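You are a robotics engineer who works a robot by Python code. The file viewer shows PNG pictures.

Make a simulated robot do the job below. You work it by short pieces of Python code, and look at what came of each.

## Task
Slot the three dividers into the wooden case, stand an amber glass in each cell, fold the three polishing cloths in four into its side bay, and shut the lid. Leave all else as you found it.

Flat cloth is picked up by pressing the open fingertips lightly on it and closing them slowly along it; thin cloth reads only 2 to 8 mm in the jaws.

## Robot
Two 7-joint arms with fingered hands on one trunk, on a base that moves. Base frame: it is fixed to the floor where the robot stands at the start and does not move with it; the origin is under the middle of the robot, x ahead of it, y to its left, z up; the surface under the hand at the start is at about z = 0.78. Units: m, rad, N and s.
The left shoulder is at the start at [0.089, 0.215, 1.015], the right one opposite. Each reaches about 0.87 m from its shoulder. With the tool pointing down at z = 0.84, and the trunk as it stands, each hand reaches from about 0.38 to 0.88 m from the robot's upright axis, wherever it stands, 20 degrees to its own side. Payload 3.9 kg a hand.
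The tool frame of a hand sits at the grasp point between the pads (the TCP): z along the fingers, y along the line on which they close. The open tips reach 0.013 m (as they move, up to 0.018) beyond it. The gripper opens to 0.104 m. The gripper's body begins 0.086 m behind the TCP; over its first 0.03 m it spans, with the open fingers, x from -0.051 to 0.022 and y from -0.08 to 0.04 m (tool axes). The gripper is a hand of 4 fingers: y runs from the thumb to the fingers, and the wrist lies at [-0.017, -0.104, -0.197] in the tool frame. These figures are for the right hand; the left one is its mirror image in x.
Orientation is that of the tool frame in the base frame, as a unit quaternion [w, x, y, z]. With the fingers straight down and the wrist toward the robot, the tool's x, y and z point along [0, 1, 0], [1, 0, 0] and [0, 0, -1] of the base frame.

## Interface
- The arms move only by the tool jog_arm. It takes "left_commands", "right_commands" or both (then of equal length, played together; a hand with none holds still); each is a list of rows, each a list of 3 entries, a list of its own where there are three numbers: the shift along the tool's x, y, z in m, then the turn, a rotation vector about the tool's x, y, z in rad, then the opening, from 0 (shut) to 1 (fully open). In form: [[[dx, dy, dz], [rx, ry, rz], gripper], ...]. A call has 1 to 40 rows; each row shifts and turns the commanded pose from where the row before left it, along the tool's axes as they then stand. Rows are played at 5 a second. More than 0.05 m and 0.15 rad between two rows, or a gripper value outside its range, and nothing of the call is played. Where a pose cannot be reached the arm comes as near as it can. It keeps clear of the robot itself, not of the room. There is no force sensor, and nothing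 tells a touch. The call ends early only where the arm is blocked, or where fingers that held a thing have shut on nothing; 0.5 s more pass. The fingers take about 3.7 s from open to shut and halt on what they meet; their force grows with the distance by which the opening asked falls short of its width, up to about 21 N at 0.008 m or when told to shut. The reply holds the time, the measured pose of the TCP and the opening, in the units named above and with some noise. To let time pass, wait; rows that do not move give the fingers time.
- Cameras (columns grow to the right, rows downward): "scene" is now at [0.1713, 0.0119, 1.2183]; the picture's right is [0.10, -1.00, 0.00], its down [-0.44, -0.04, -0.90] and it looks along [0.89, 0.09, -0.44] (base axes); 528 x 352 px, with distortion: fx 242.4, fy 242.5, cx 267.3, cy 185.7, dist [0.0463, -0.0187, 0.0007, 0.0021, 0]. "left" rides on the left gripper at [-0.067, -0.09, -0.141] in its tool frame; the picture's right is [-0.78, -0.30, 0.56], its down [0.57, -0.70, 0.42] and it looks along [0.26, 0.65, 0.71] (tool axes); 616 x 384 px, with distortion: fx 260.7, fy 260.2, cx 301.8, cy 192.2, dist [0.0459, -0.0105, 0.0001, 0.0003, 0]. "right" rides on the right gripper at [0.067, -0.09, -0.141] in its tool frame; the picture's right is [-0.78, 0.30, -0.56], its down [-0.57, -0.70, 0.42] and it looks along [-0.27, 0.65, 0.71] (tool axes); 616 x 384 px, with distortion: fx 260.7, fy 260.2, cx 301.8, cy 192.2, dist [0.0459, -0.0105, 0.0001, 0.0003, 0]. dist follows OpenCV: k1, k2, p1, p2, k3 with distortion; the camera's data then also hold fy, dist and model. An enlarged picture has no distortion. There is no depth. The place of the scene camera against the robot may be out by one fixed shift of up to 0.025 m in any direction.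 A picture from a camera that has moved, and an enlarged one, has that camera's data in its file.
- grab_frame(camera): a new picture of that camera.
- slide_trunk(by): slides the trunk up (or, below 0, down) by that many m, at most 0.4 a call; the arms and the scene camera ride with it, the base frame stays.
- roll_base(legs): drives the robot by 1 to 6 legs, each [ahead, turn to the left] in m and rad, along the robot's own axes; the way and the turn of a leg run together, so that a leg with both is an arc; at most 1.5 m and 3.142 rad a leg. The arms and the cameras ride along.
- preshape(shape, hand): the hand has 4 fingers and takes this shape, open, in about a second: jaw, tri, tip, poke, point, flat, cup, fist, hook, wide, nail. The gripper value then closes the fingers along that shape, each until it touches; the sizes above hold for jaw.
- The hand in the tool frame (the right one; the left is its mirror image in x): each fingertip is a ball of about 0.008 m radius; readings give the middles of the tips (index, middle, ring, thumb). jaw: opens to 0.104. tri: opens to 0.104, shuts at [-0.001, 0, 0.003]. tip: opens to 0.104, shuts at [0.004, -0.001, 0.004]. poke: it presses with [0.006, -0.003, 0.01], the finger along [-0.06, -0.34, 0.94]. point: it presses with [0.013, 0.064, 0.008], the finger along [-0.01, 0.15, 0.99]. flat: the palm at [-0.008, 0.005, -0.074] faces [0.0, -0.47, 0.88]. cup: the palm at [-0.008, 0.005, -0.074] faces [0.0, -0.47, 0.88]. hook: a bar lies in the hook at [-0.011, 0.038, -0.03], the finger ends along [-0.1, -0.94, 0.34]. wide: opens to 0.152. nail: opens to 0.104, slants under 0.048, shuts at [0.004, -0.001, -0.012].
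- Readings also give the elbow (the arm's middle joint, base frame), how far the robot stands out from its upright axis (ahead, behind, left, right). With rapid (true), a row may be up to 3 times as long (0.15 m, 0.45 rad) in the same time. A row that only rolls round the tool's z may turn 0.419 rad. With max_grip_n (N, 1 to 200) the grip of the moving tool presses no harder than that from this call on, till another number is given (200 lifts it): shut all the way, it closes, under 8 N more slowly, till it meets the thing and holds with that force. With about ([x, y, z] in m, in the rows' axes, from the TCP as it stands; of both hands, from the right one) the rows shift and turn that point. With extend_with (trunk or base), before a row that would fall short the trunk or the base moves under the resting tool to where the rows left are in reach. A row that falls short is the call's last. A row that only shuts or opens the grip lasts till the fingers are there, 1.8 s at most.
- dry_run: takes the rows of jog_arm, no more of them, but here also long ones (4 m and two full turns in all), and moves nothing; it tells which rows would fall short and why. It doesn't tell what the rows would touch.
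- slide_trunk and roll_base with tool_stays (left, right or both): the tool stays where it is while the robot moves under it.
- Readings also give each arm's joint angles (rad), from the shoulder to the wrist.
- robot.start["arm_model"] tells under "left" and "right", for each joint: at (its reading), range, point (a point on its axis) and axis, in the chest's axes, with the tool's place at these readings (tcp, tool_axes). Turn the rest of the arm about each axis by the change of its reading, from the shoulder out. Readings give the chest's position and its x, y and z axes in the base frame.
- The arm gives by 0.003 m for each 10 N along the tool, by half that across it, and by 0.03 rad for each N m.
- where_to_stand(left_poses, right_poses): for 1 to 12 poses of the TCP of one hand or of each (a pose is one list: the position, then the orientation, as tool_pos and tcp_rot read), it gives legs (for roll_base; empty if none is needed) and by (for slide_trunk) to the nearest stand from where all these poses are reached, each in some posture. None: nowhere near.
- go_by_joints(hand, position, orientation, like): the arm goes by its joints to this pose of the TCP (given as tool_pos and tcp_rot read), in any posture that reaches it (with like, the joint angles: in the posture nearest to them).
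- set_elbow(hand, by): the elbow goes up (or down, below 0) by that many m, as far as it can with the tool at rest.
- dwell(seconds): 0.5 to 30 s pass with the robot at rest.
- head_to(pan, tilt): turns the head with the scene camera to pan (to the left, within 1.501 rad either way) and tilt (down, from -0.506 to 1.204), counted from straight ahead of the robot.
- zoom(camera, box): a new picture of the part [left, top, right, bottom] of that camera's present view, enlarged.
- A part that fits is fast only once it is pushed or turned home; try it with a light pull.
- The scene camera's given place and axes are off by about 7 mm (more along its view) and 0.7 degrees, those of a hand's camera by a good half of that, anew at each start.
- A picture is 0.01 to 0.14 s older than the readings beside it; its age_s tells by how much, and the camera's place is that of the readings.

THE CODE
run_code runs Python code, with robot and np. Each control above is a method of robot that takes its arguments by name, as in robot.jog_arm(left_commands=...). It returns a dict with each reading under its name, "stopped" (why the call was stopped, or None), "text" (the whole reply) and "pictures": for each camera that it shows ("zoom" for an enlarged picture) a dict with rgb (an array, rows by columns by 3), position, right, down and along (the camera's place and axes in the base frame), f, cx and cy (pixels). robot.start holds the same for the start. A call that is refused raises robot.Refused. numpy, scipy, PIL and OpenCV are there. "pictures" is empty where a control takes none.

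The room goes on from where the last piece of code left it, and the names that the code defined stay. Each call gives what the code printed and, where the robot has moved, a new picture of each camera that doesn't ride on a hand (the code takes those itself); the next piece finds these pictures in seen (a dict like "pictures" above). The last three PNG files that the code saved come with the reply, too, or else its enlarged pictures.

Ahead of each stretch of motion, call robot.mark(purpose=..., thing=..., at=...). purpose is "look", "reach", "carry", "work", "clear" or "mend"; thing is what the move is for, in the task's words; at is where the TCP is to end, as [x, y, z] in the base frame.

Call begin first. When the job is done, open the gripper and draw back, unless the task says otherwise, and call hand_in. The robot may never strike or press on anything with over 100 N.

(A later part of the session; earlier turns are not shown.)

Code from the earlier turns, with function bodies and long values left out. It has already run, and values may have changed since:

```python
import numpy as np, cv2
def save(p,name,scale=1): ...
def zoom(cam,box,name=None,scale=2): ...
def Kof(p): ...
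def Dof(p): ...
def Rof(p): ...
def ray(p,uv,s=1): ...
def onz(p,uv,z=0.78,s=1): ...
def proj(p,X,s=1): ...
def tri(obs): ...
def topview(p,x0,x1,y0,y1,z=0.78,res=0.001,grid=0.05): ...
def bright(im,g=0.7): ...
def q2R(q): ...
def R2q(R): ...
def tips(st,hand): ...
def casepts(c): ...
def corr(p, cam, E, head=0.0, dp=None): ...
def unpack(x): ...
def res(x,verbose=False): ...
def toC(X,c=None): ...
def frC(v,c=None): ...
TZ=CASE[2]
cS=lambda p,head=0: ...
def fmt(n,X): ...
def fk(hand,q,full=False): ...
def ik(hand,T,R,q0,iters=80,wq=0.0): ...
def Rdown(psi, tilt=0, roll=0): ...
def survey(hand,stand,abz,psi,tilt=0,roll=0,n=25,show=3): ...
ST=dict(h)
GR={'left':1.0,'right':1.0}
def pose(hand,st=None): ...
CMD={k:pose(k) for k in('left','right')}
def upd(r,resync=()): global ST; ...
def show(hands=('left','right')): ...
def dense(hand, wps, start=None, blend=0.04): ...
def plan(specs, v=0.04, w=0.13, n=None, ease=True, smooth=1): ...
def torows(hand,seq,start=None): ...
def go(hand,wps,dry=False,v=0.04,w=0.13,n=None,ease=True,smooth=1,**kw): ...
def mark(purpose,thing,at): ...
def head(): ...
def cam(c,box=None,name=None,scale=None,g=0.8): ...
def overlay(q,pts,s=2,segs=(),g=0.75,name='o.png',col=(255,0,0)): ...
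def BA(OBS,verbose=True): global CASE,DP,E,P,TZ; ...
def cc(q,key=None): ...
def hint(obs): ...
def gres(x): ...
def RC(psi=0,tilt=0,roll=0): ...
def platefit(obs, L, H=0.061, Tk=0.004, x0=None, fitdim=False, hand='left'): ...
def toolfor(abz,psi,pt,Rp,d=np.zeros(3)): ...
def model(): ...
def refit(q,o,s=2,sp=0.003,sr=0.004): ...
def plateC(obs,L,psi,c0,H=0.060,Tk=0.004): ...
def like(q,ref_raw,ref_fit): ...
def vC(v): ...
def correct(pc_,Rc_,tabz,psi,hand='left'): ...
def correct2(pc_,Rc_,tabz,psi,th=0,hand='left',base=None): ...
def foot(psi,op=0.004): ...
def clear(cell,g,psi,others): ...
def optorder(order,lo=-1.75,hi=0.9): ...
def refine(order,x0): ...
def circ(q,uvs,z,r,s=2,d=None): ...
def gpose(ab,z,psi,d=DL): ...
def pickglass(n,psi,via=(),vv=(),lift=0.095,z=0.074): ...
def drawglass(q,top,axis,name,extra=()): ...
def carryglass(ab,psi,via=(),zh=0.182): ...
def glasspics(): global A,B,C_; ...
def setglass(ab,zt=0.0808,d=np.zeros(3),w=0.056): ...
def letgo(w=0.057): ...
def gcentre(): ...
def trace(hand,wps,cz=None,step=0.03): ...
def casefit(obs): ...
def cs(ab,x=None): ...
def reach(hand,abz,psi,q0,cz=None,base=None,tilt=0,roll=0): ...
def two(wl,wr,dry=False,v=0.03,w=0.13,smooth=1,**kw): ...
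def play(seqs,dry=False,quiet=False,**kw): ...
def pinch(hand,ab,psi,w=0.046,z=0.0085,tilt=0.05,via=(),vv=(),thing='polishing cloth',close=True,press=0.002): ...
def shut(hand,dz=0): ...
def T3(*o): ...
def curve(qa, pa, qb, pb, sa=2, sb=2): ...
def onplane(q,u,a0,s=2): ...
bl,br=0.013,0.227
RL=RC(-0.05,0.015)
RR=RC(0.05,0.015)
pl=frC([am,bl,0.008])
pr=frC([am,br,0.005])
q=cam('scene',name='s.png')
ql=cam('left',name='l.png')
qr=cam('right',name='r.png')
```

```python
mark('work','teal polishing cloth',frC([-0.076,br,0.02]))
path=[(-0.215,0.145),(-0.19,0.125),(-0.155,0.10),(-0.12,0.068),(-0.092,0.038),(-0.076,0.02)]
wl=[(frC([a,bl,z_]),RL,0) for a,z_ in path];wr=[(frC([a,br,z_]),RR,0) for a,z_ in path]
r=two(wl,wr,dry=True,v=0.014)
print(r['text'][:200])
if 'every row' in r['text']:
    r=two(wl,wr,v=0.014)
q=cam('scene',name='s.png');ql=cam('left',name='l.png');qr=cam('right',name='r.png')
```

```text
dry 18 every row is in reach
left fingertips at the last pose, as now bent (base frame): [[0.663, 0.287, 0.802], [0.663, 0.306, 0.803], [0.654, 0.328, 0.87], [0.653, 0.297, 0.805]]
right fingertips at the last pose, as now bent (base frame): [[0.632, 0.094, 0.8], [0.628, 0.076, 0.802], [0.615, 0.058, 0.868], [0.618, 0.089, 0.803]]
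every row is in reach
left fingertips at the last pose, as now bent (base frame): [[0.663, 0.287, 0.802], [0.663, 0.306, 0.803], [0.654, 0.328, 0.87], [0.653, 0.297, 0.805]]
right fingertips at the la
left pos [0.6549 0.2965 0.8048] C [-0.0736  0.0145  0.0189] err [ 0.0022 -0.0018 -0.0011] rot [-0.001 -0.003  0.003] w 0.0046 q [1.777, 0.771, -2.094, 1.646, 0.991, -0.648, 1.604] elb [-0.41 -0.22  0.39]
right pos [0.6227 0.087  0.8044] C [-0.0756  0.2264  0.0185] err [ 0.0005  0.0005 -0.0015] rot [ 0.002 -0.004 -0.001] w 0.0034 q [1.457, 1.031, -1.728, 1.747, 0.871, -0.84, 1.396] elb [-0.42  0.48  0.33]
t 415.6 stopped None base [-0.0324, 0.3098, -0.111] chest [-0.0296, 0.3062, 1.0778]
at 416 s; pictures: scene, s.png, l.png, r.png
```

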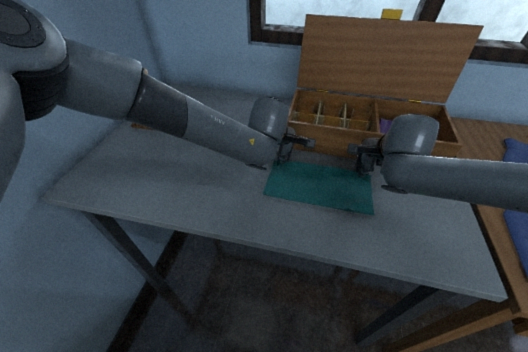

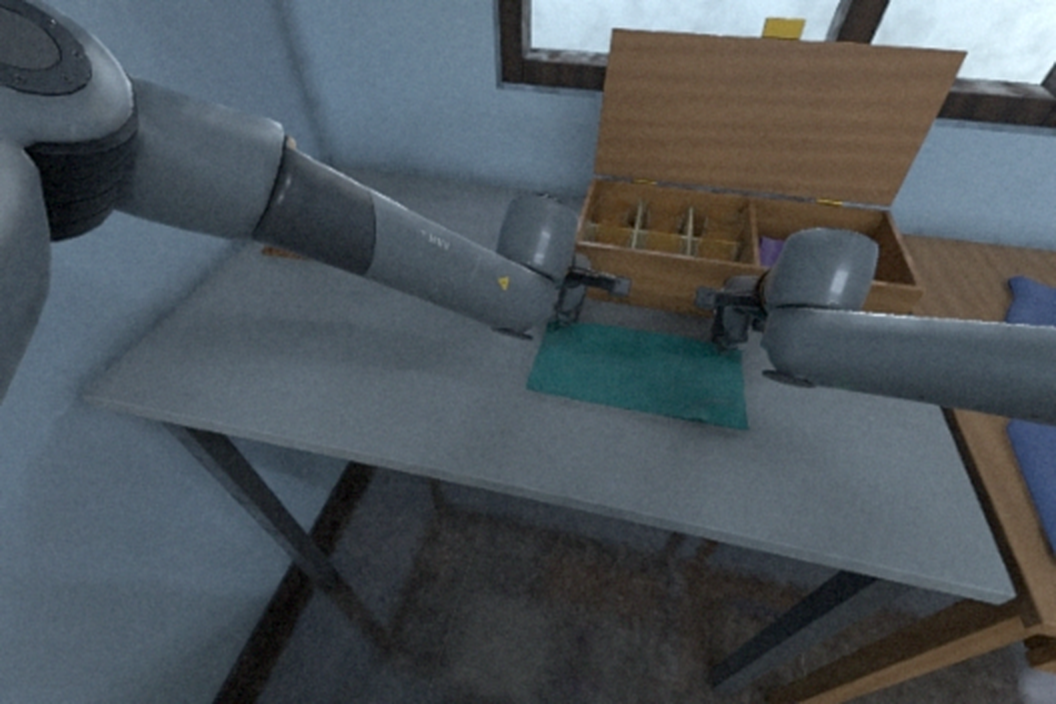

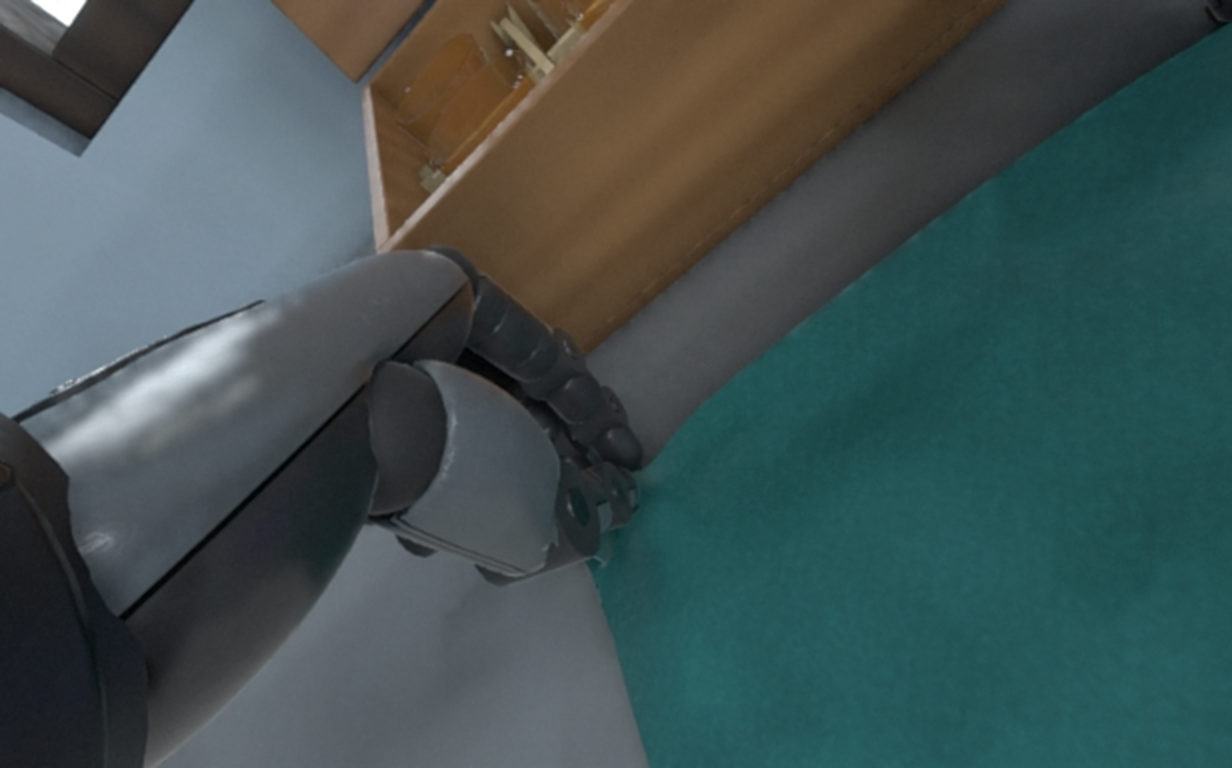

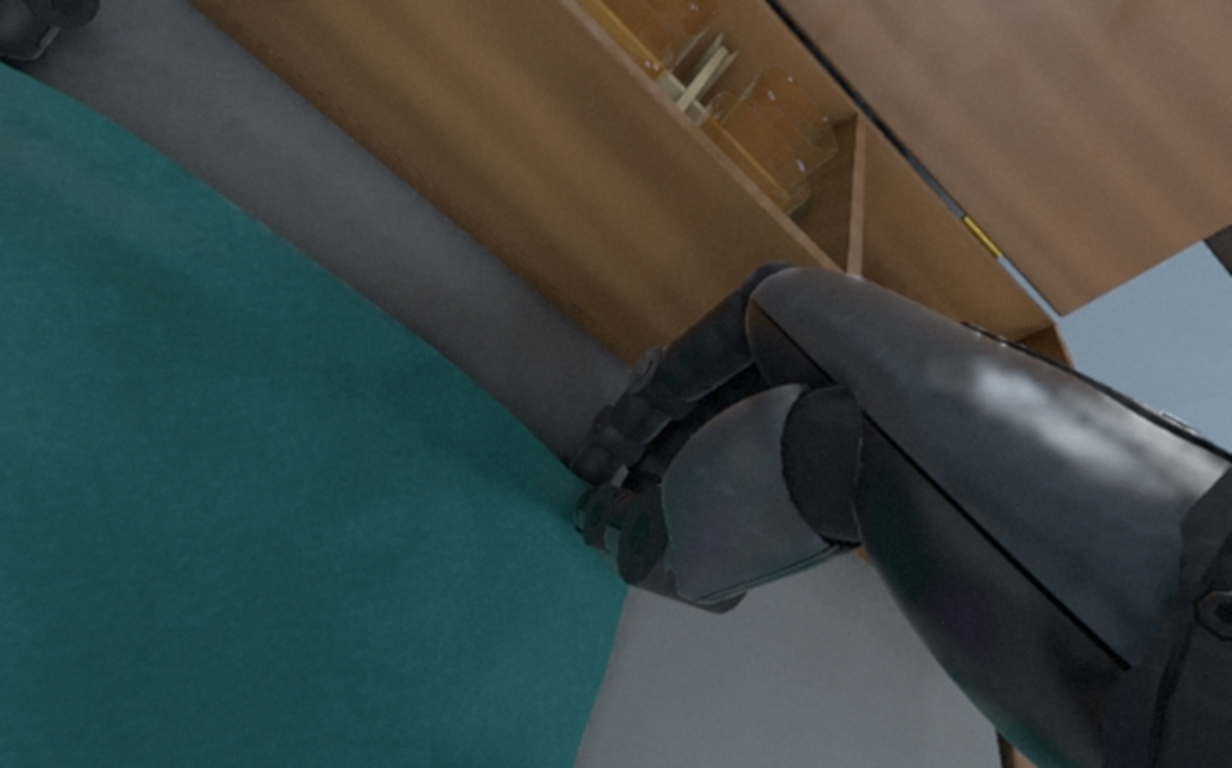

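```python
mark('clear','teal polishing cloth',frC([-0.076,br,0.05]))
r=play({'left':[(CMD['left'][0],RL,g) for g in (0.1,0.2,0.22,0.22)],'right':[(CMD['right'][0],RR,g) for g in (0.1,0.2,0.22,0.22)]})
mark('reach','teal polishing cloth',frC([-0.135,0.125,0.07]))
wl=[(frC([-0.076,bl,0.05]),RL,0.22),(frC([-0.12,-0.06,0.10]),RC(-0.35),0.3),(frC([-0.19,-0.17,0.135]),RC(-0.7),0.3),(frC([-0.24,-0.25,0.15]),RC(-1.0),0.3)]
wr=[(frC([-0.076,br,0.05]),RR,0.22),(frC([-0.10,0.21,0.085]),RC(0.45,0.01),0.35),(frC([-0.125,0.17,0.085]),RC(1.0,0.01),0.5),(frC([-0.135,0.125,0.07]),RC(np.pi/2,0.01),0.5)]
r=two(wl,wr,dry=True,v=0.03)
if 'every row' in r['text']:
    r=two(wl,wr,v=0.03)
q=cam('scene',name='s.png');z=cam('scene',box=[245,130,425,250],name='z.png');qr=cam('right',name='r.png')
```

```text
left pos [0.6549 0.2967 0.8047] C [-0.0736  0.0143  0.0188] err [ 0.0022 -0.0016 -0.0012] rot [-0.001 -0.003  0.003] w 0.022 q [1.777, 0.771, -2.094, 1.646, 0.991, -0.648, 1.604] elb [-0.41 -0.22  0.39]
right pos [0.6227 0.087  0.8044] C [-0.0756  0.2264  0.0185] err [ 0.0005  0.0005 -0.0015] rot [ 0.002 -0.004 -0.001] w 0.0232 q [1.456, 1.031, -1.728, 1.749, 0.871, -0.841, 1.396] elb [-0.42  0.48  0.33]
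t 417.3 stopped None base [-0.0324, 0.3098, -0.111] chest [-0.0294, 0.3062, 1.0778]
dry 15 every row is in reach
left fingertips at the last pose, as now bent (base frame): [[0.53, 0.56, 0.931], [0.548, 0.568, 0.931], [0.554, 0.6, 0.989], [0.522, 0.599, 0.932]]
right fingertips at the last pose, as now bent (base frame): [[0.574, 0.216, 0.851], [0.593, 0.214, 0.851], [0.608, 0.185, 0.908], [0.577, 0.177, 0.851]]
left pos [0.5296 0.5806 0.9346] C [-0.238  -0.2489  0.1487] err [ 0.0018 -0.0014 -0.0013] rot [-0.002 -0.002 -0.003] w 0.03 q [1.888, 1.775, -1.895, 1.901, 2.33, -0.941, -0.812] elb [-0.62 -0.39  0.41]
right pos [0.5788 0.1964 0.8541] C [-0.1346  0.1244  0.0682] err [ 0.0004  0.0006 -0.0018] rot [-0.004  0.003  0.001] w 0.0505 q [1.435, 0.871, -1.344, 1.454, 2.108, -0.991, -0.834] elb [-0.39  0.44  0.32]
t 420.8 stopped None base [-0.0324, 0.3098, -0.111] chest [-0.0295, 0.3064, 1.0781]
at 421 s; pictures: scene, s.png, z.png, r.png
```

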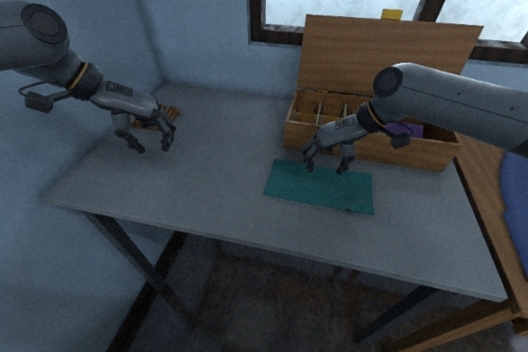

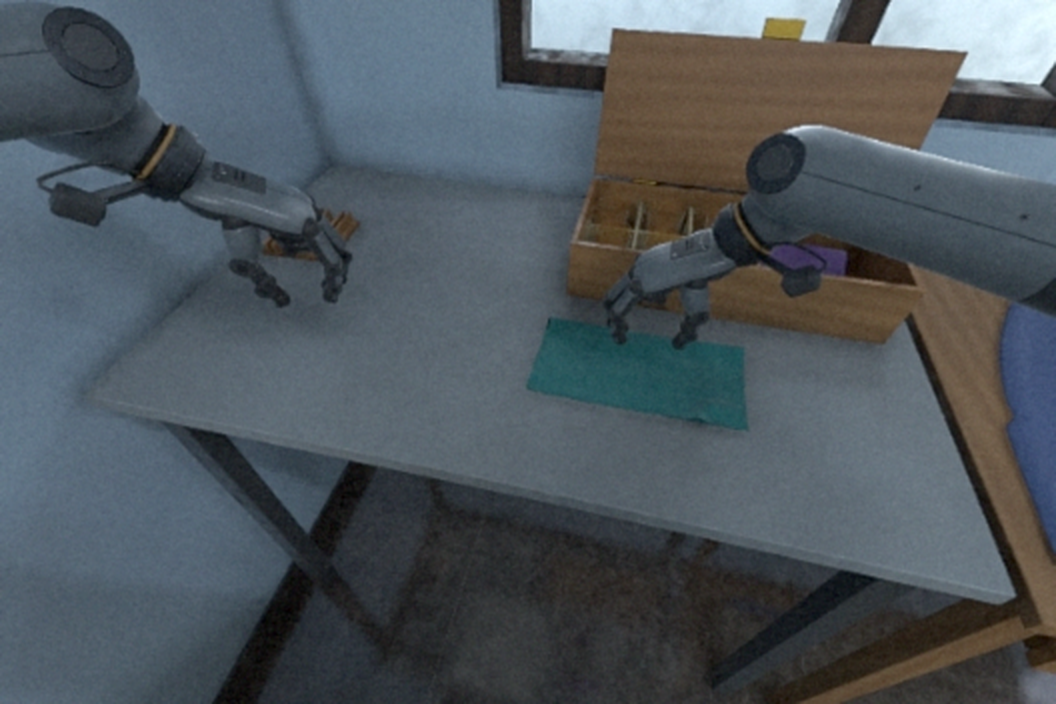

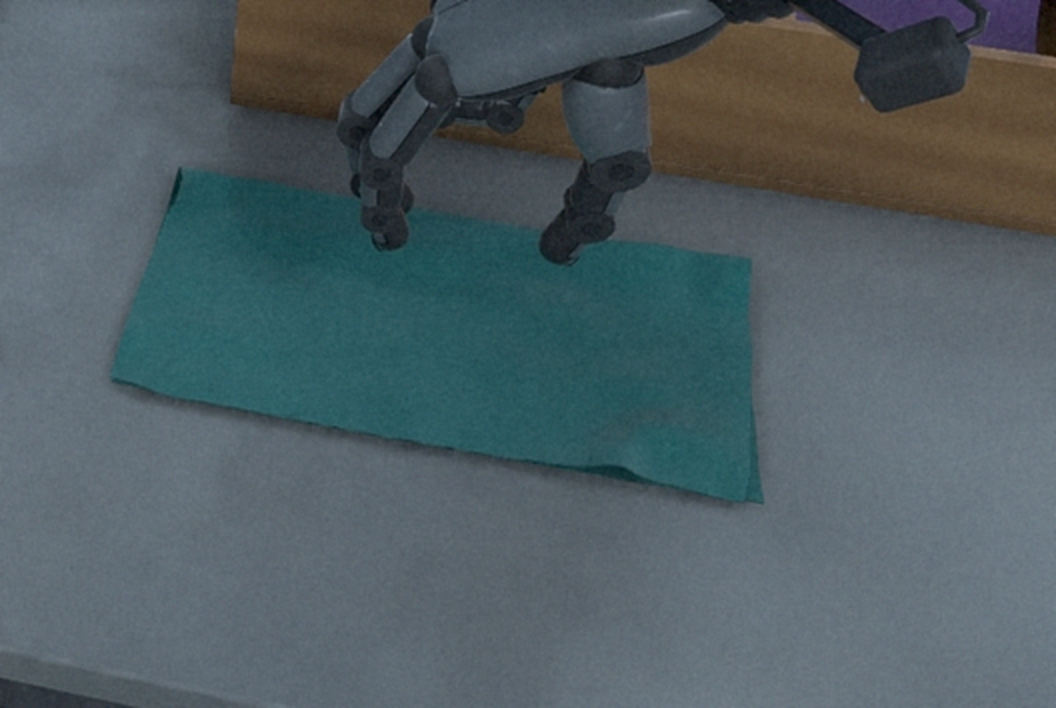

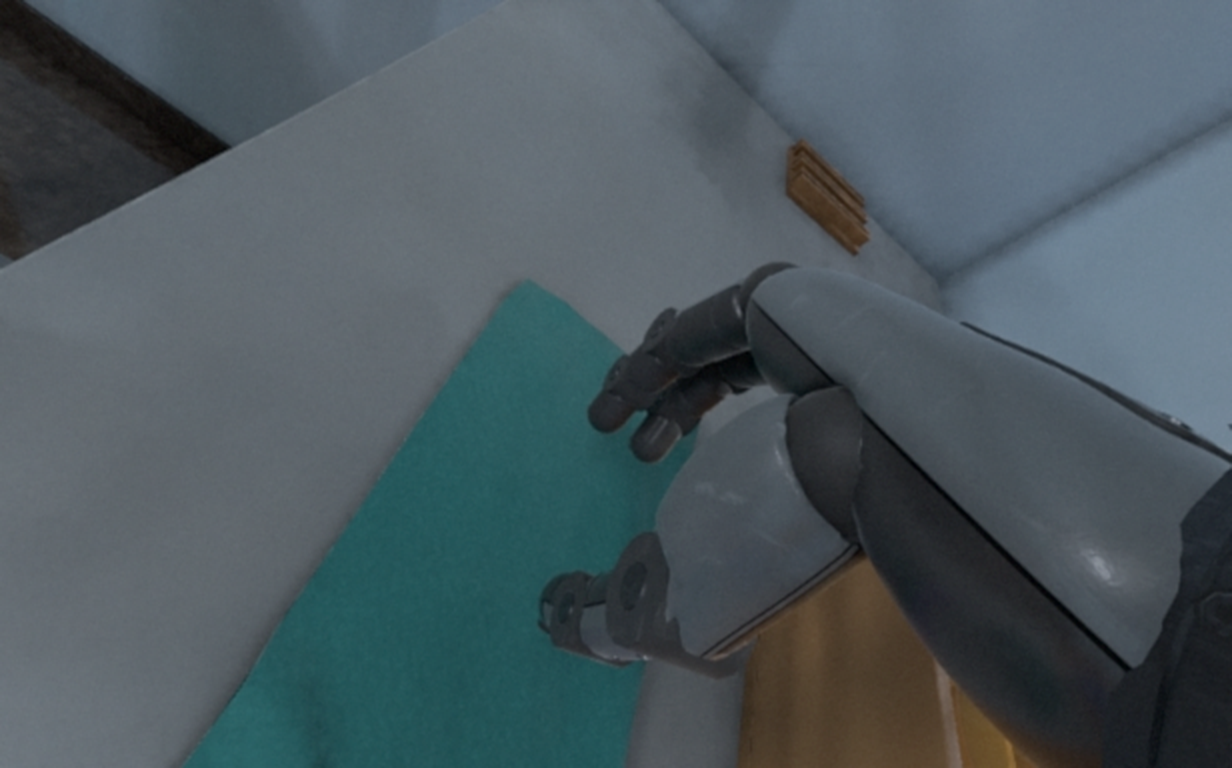

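```python
P=[]
for uv,h in [((181,169),0.012),((751,259),0.012),((745,501),0.007),((111,379),0.007),((763,503),0.003)]:
    X=onz(z,uv,TZ+h,2);P.append(X);print(uv,X)
print(np.mean(P[:4],0))
print(onz(qr,(527,281),TZ+0.007,2),T3((z,(111,379),2),(qr,(527,281),2)))
print(ST['right_fingertips'] if 'right_fingertips' in ST else list(ST))
```

```text
(181, 169) [0.6657 0.3229 0.7979]
(751, 259) [0.6288 0.0566 0.7979]
(745, 501) [0.4941 0.0838 0.7929]
(111, 379) [0.5342 0.3446 0.7929]
(763, 503) [0.4967 0.0748 0.7889]
[0.5807 0.202  0.7954]
[0.5397 0.331  0.7929] (array([-0.1911, -0.0178, -0.0054]), array([0.0011, 0.0011]))
[[0.0104, 0.0339, 0.0037], [-0.011, 0.0343, 0.0042], [-0.0311, -0.0071, -0.0541], [0.0001, -0.0354, 0.0033]]
at 421 s; pictures: none, as the robot has not moved
```

```python
for X in P: print(toC(X))
print(toC(np.mean(P[:4],0)))
print(toC(onz(qr,(527,281),TZ+0.007,2)))
for uv in [(400,450),(245,690),(190,762),(640,690),(628,762),(690,460),(620,350)]:
    print(uv,toC(onz(qr,uv,TZ+0.007,2)))
```

```text
[-0.0667 -0.0132  0.012 ]
[-0.0652  0.2556  0.012 ]
[-0.2025  0.2479  0.007 ]
[-0.1999 -0.016   0.007 ]
[-0.1986  0.2564  0.003 ]
[-0.1336  0.1186  0.0095]
[-0.1925 -0.0033  0.007 ]
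(400, 450) [-0.1967  0.1178  0.007 ]
(245, 690) [-0.1935  0.2019  0.007 ]
(190, 762) [-0.1946  0.2192  0.007 ]
(640, 690) [-0.0619  0.1528  0.007 ]
(628, 762) [-0.0604  0.1771  0.007 ]
(690, 460) [-0.062   0.0333  0.007 ]
(620, 350) [-0.1268 -0.0045  0.007 ]
at 421 s; pictures: none, as the robot has not moved
```

```python
Rm=RC(np.pi/2,0.01);am,bm=-0.130,0.117
mark('reach','teal polishing cloth',frC([am,bm,0.0062]))
r=go('right',[(frC([am,bm,0.03]),Rm,0.5),(frC([am,bm,0.0062]),Rm,0.5)],v=0.015)
print(ST['right_fingertips'])
mark('work','teal polishing cloth',frC([am,bm,0.0042]))
gs=list(np.arange(0.46,0.03,-0.04))+[0,0,0]
r=play({'right':[(frC([am,bm,0.0062-0.002*min(1,(i+1)/6)]),Rm,float(g)) for i,g in enumerate(gs)]})
print(ST['right_fingertips'])
z=cam('scene',box=[245,130,425,250],name='z.png');qr=cam('right',name='r.png')
```

```text
right pos [0.5855 0.2039 0.7939] C [-0.1291  0.116   0.008 ] err [0.0011 0.0009 0.0018] rot [0.    0.001 0.001] w 0.0509 q [1.354, 0.771, -1.372, 1.36, 2.065, -0.927, -0.895] elb [-0.39  0.42  0.29]
t 422.3 stopped None base [-0.0324, 0.3098, -0.111] chest [-0.0306, 0.3066, 1.0806]
[[0.0104, 0.0339, 0.0037], [-0.011, 0.0343, 0.0042], [-0.0311, -0.0071, -0.0541], [0.0001, -0.0354, 0.0033]]
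right pos [0.5851 0.205  0.7931] C [-0.1296  0.115   0.0072] err [0.0007 0.002  0.003 ] rot [-0.008  0.001  0.001] w 0.008 q [1.349, 0.773, -1.368, 1.36, 2.066, -0.923, -0.899] elb [-0.39  0.43  0.29]
t 425.9 stopped None base [-0.0324, 0.3098, -0.111] chest [-0.0305, 0.3066, 1.0805]
[[0.0078, 0.012, 0.0031], [-0.0114, 0.009, 0.0018], [-0.0302, -0.0054, -0.0636], [0.0017, -0.0052, 0.0]]
at 426 s; pictures: scene, z.png, r.png
```

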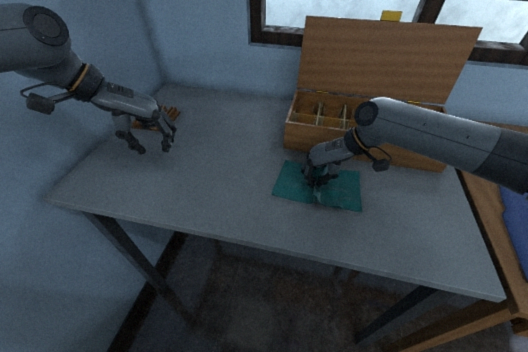

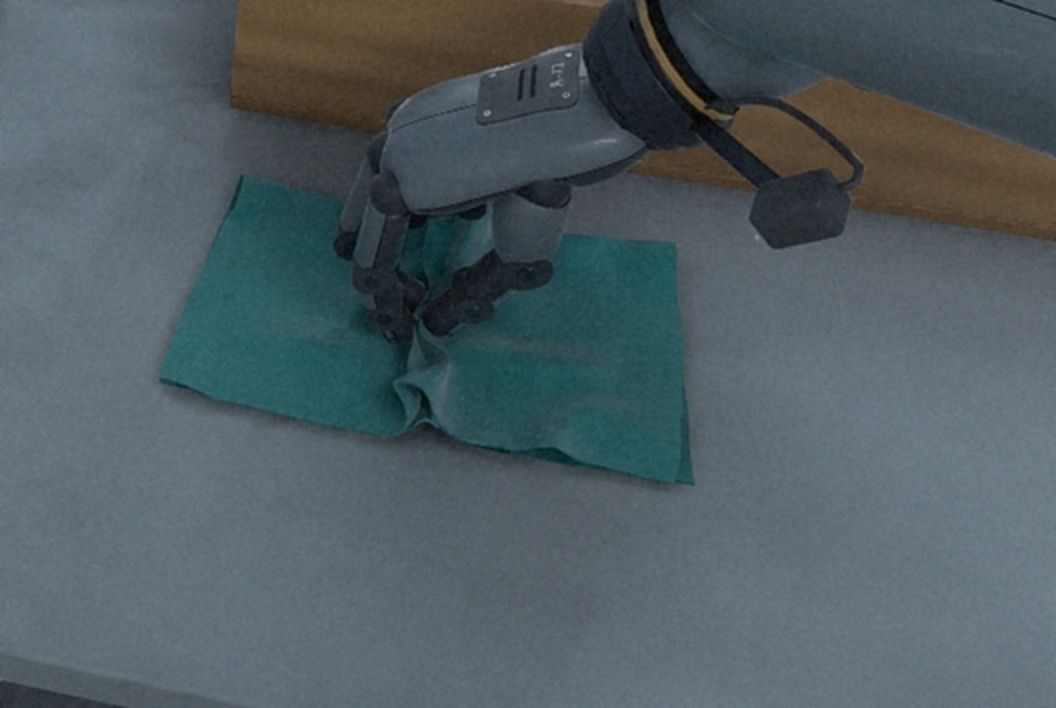

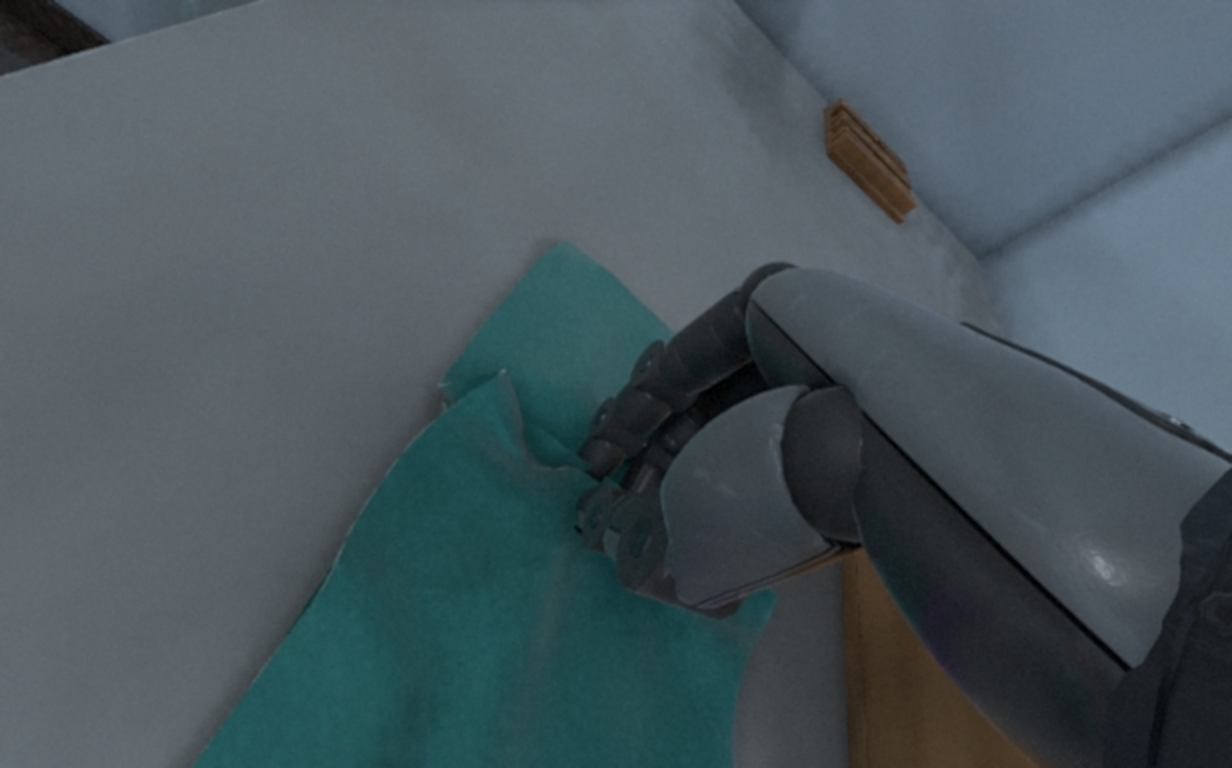

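```python
mark('work','teal polishing cloth',frC([am,bm,0.18]))
r=go('right',[(frC([am,bm,0.04]),Rm,0)],v=0.008)
if ST['right_grip_width']>0.003:
    r=go('right',[(frC([am,bm,0.18]),Rm,0)],v=0.015)
q=cam('scene',name='s.png');z=cam('scene',box=[255,100,405,220],name='z.png');ql=cam('left',name='l.png')
```

```text
right pos [0.5857 0.2037 0.825 ] C [-0.1289  0.1162  0.0391] err [ 0.0013  0.0007 -0.0009] rot [-0.004  0.003  0.003] w 0.0057 q [1.386, 0.808, -1.342, 1.396, 2.068, -0.965, -0.855] elb [-0.39  0.43  0.3 ]
t 427.4 stopped None base [-0.0324, 0.3098, -0.111] chest [-0.0295, 0.3063, 1.0805]
right pos [0.5856 0.2029 0.9645] C [-0.1288  0.117   0.1786] err [ 0.0012 -0.0001 -0.0014] rot [-0.004  0.003  0.003] w 0.0027 q [1.58, 0.883, -1.255, 1.4, 2.166, -1.162, -0.754] elb [-0.39  0.43  0.36]
t 430.1 stopped None base [-0.0324, 0.3098, -0.111] chest [-0.0294, 0.3061, 1.0779]
at 431 s; pictures: scene, s.png, z.png, l.png
```

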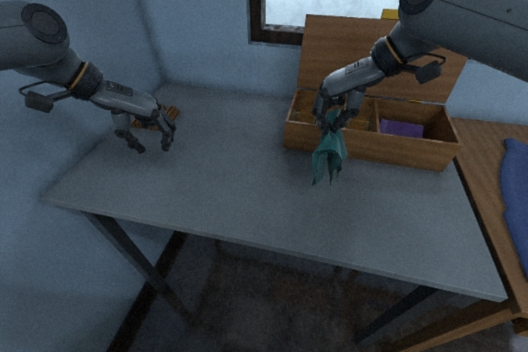

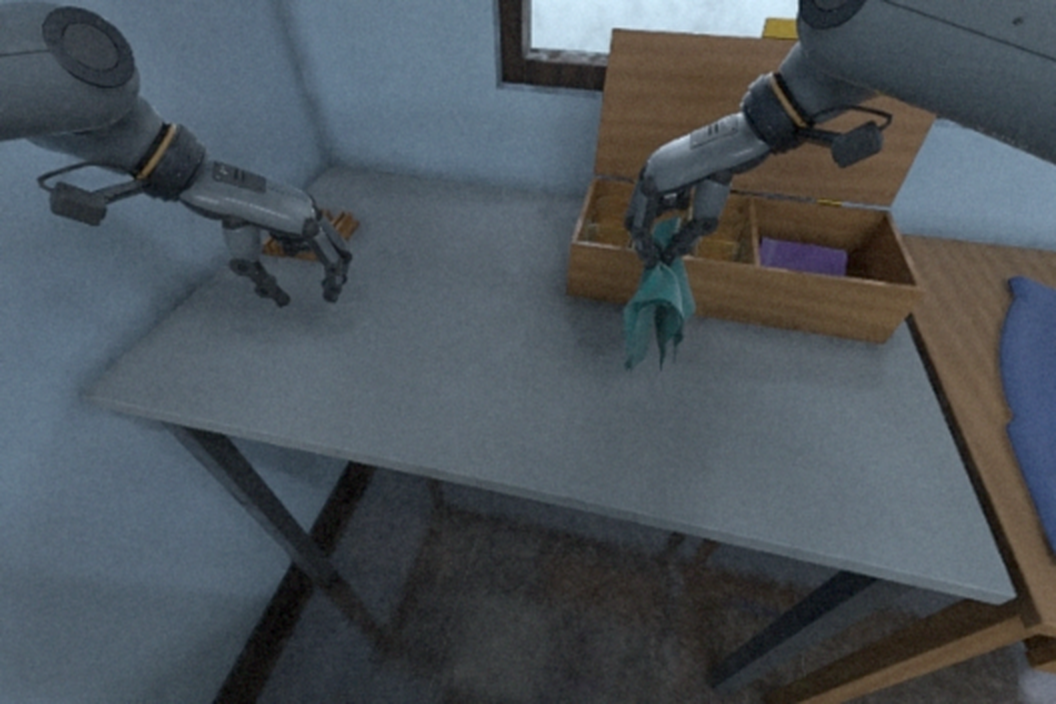

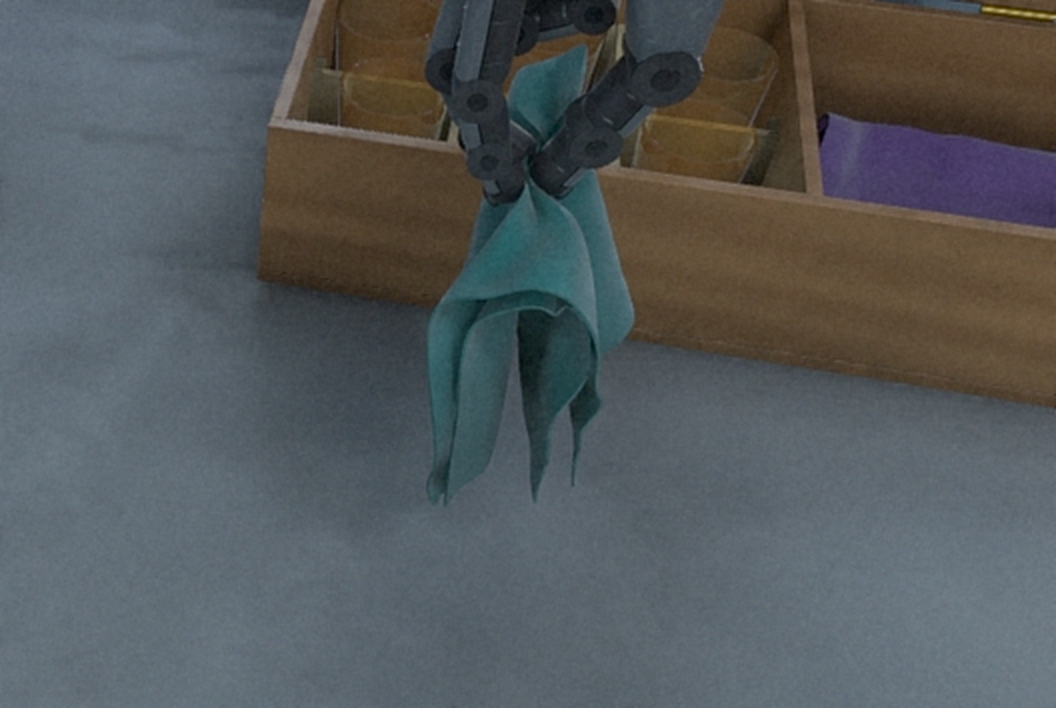

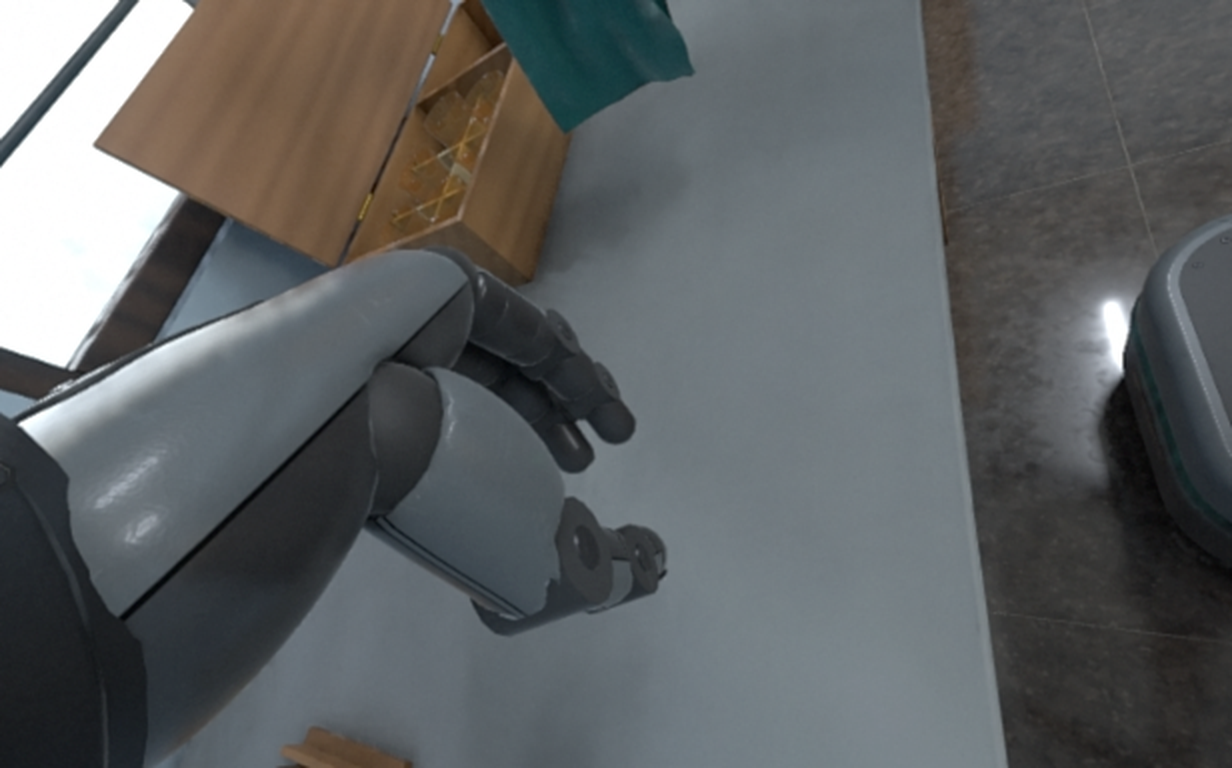

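```python
print(ST['right_fingertips'])
qr=cam('right',name='r.png');zr=cam('right',box=[170,150,420,384],name='zr.png');zl=cam('left',box=[210,0,390,110],name='zl.png')
```

```text
[[0.0081, 0.0105, 0.0045], [-0.0102, 0.0084, 0.0029], [-0.0302, -0.0054, -0.0636], [0.0009, -0.0053, 0.0004]]
at 431 s; pictures: r.png, zr.png, zl.png
```

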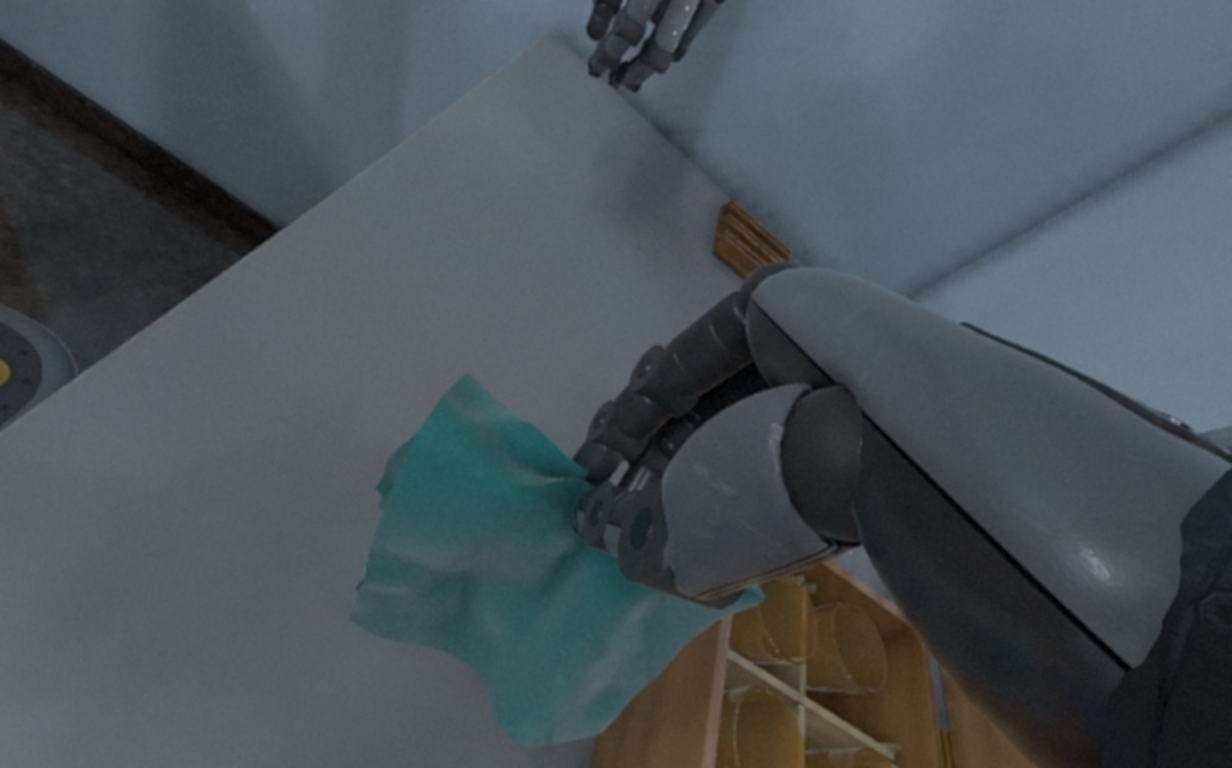

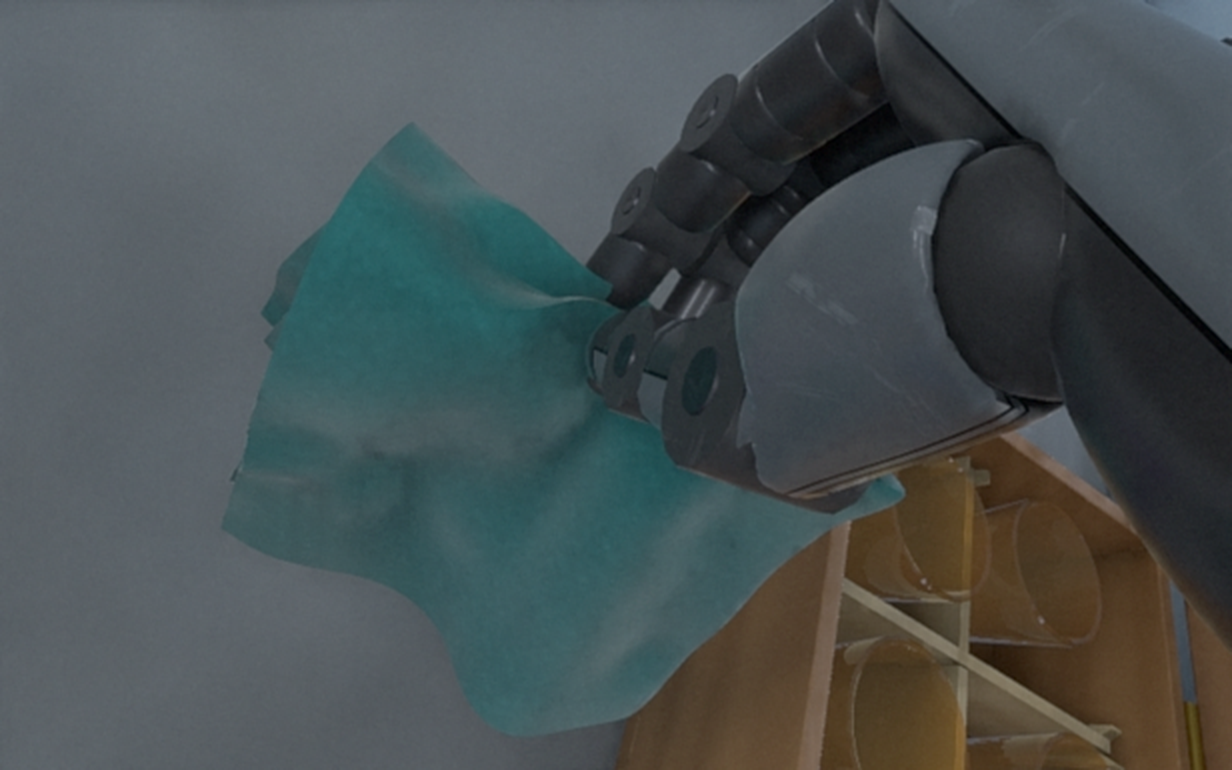

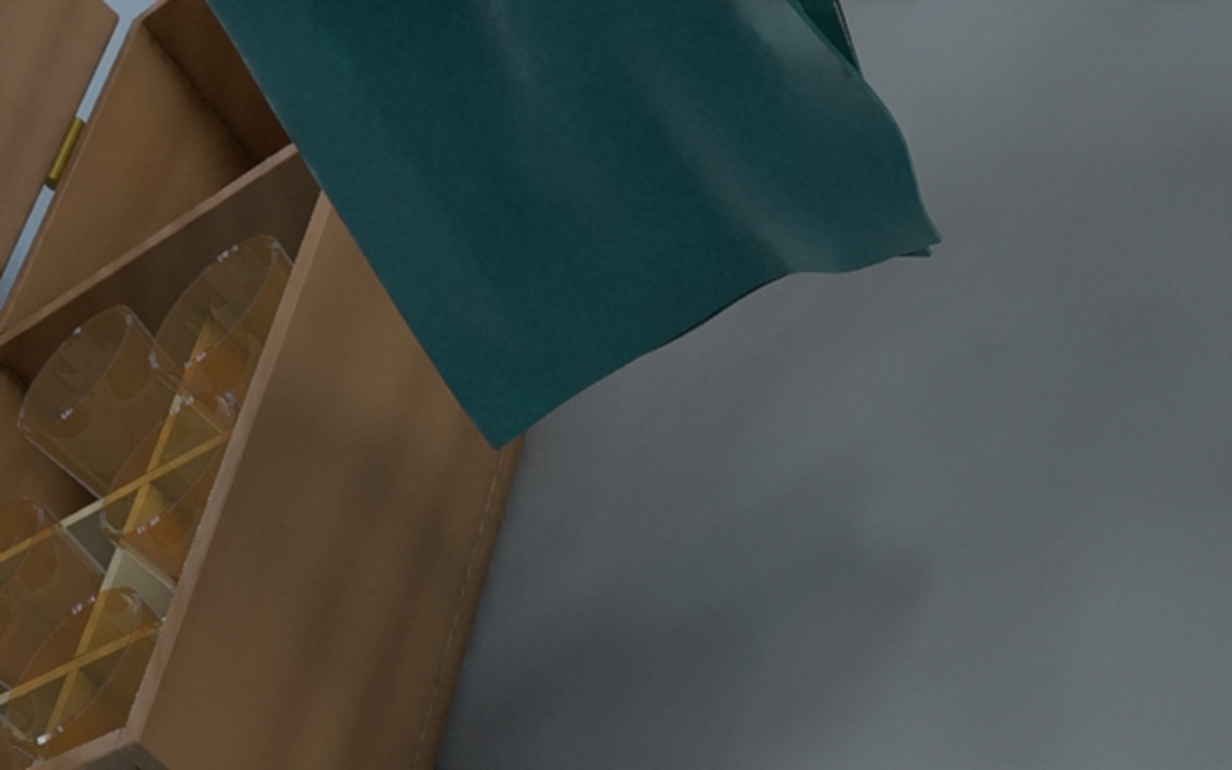

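```python
bb=0.347
mark('carry','teal polishing cloth',frC([0.146,bb,0.06]))
w=[(frC([-0.12,0.22,0.19]),RC(0.75,0.01),0),(frC([-0.10,0.32,0.19]),RC(0.1,0.01),0)]
r=go('right',w,dry=True,v=0.022,w=0.1)
if 'every row' in r['text']:
    r=go('right',w,v=0.022,w=0.1)
    if ST['right_grip_width']>0.0005:
        keep=CMD['right']
        r=robot.roll_base(legs=[[0.15,0]],tool_stays='right');print(r['text'][:300]);upd(r,resync=('left','right'));show()
        print(toC(np.array([*ST['robot x, y, heading'][:2],TZ])))
q=cam('scene',name='s.png');qr=cam('right',name='r.png')
```

```text
dry 17 every row is in reach
right fingertips at the last pose, as now bent (base frame): [[0.598, 0.006, 0.97], [0.595, -0.013, 0.971], [0.58, -0.031, 1.038], [0.582, 0.0, 0.973]]
right pos [ 0.5868 -0.0023  0.9744] C [-0.0985  0.3199  0.1885] err [ 0.0015 -0.0001 -0.0015] rot [ 0.003 -0.001  0.001] w 0.0027 q [1.747, 1.419, -1.681, 1.922, 1.347, -0.925, 0.937] elb [-0.5   0.54  0.41]
t 434.8 stopped None base [-0.0324, 0.3098, -0.111] chest [-0.0293, 0.3062, 1.0783]
time: 438.5
left_tool_pos: [0.6811, 0.5635, 0.9343]
left_tcp_rot: [0.0, 0.977, 0.215, -0.002]
left_grip_width: 0.03
left_shape: tri
left_fingertips: [[-0.0093, 0.0231, 0.0033], [0.0107, 0.0226, 0.0035], [0.0302, -0.0074, -0.0542], [-0.0004, -0.0245, 0.0029]]
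left_joint angles: [1.888, 1.775, -1.895,
left pos [0.6811 0.5635 0.9343] C [-0.0856 -0.2535  0.1484] err [0. 0. 0.] rot [0. 0. 0.] w 0.03 q [1.888, 1.775, -1.895, 1.899, 2.33, -0.939, -0.81] elb [-0.47 -0.39  0.41]
right pos [ 0.5888 -0.0021  0.9745] C [-0.0965  0.3194  0.1886] err [0. 0. 0.] rot [0. 0. 0.] w 0.0027 q [1.728, 1.857, -1.616, 2.501, 1.258, -1.018, 1.086] elb [-0.46  0.58  0.4 ]
t 438.5 stopped None base [0.1223, 0.2884, -0.108] chest [0.1218, 0.2895, 1.0784]
[-0.5996  0.0982  0.    ]
at 440 s; pictures: scene, s.png, r.png
```

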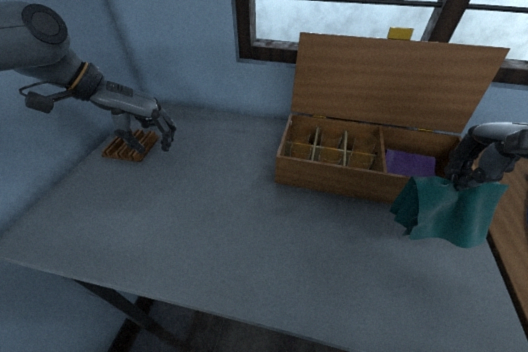

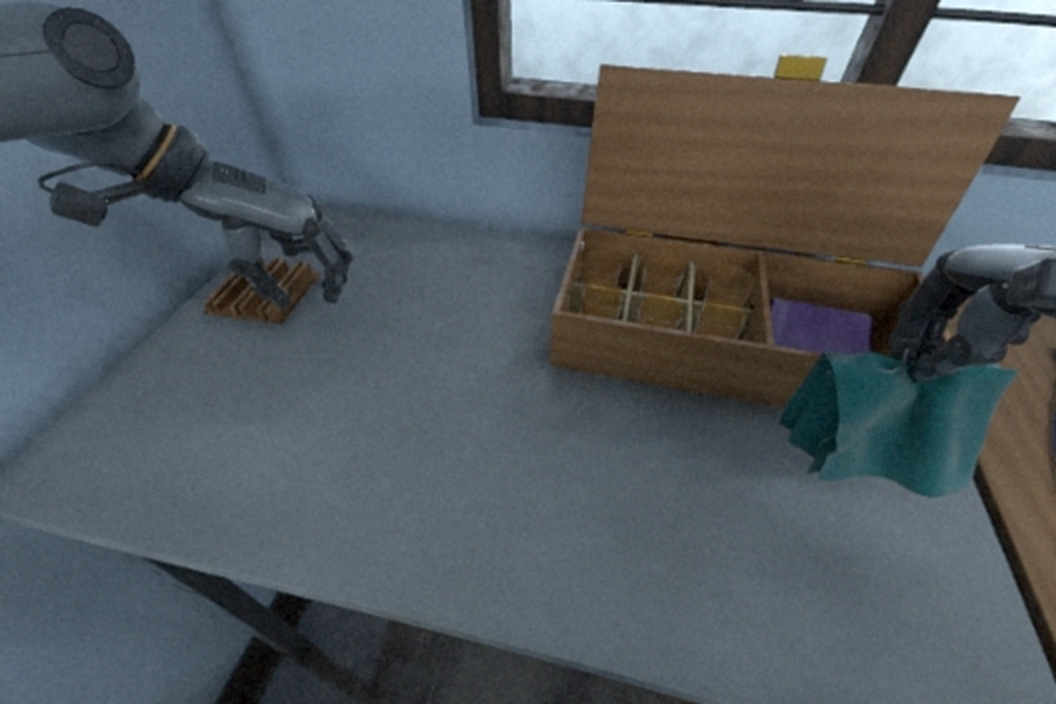

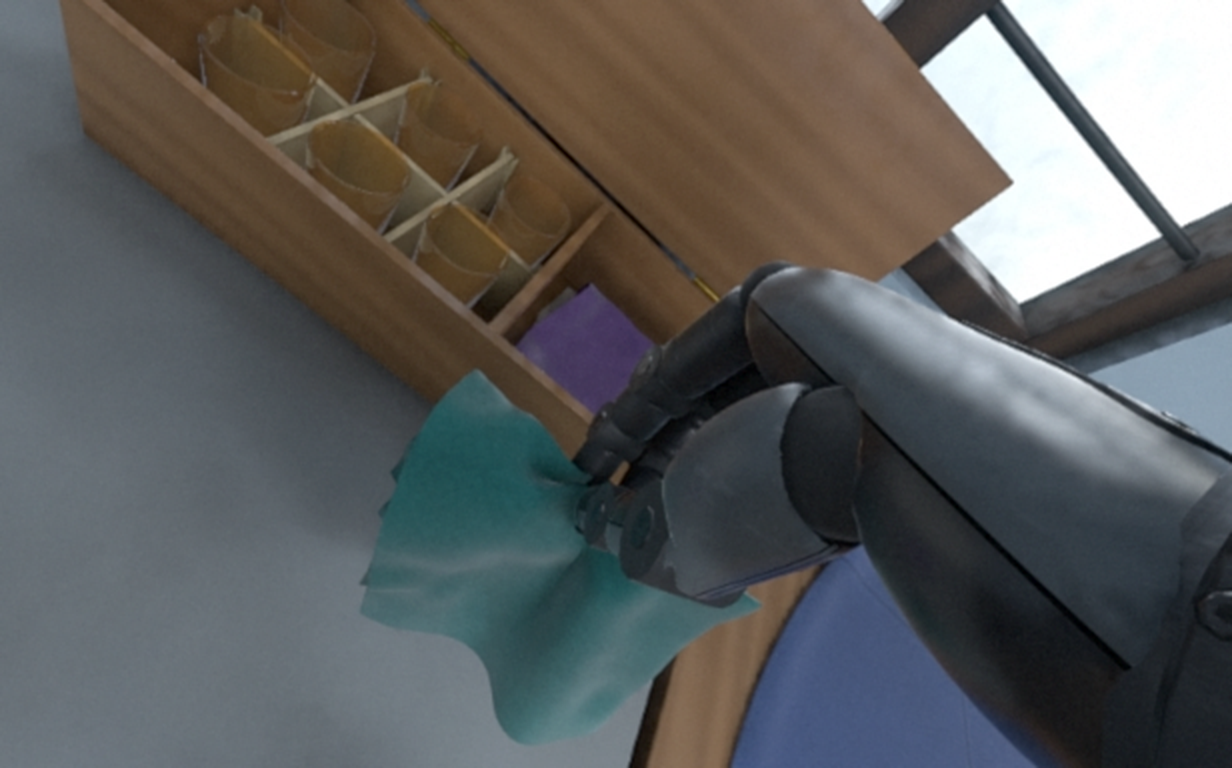

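```python
print('top-left',T3((q,(832,355),2),(qr,(476,371),2)))
print('top-right',T3((q,(1016,372),2),(qr,(760,602),2)))
print('hem near-left',T3((q,(820,478),2),(qr,(362,612),2)))
print('hem near-right',T3((q,(936,497),2),(qr,(530,745),2)))
print('partition front',T3((q,(771,345),2),(qr,(495,330),2)))
print('partition back',T3((q,(761,254),2),(qr,(606,207),2)))
print('purple back-left',T3((q,(775,298),2),(qr,(592,284),2)))
print('lid TR',T3((q,(1018,98),2),(qr,(1012,183),2)))
print('case FLB',T3((q,(551,364),2),(qr,(85,131),2)))
for uv in [(775,298),(871,315)]: print(toC(onz(q,uv,TZ+0.04,2)))
z=cam('scene',box=[365,110,528,260],name='z.png')
```

```text
top-left (array([-0.0831,  0.261 ,  0.1766]), array([0.0022, 0.0022]))
top-right (array([-0.0961,  0.383 ,  0.1978]), array([0.0009, 0.0009]))
hem near-left (array([-0.1369,  0.2911,  0.0643]), array([0.0002, 0.0002]))
hem near-right (array([-0.147 ,  0.3782,  0.0845]), array([0.0022, 0.0022]))
partition front (array([0.0192, 0.2535, 0.0834]), array([0.0006, 0.0006]))
partition back (array([0.204 , 0.2551, 0.082 ]), array([0.0014, 0.0014]))
purple back-left (array([0.1745, 0.2889, 0.034 ]), array([0.0008, 0.0008]))
lid TR (array([0.2435, 0.4496, 0.2844]), array([0.0012, 0.0012]))
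case FLB (array([ 0.0122, -0.0009, -0.0081]), array([0.0018, 0.0018]))
[0.1677 0.2861 0.04  ]
[0.1594 0.407  0.04  ]
at 440 s; pictures: z.png
```

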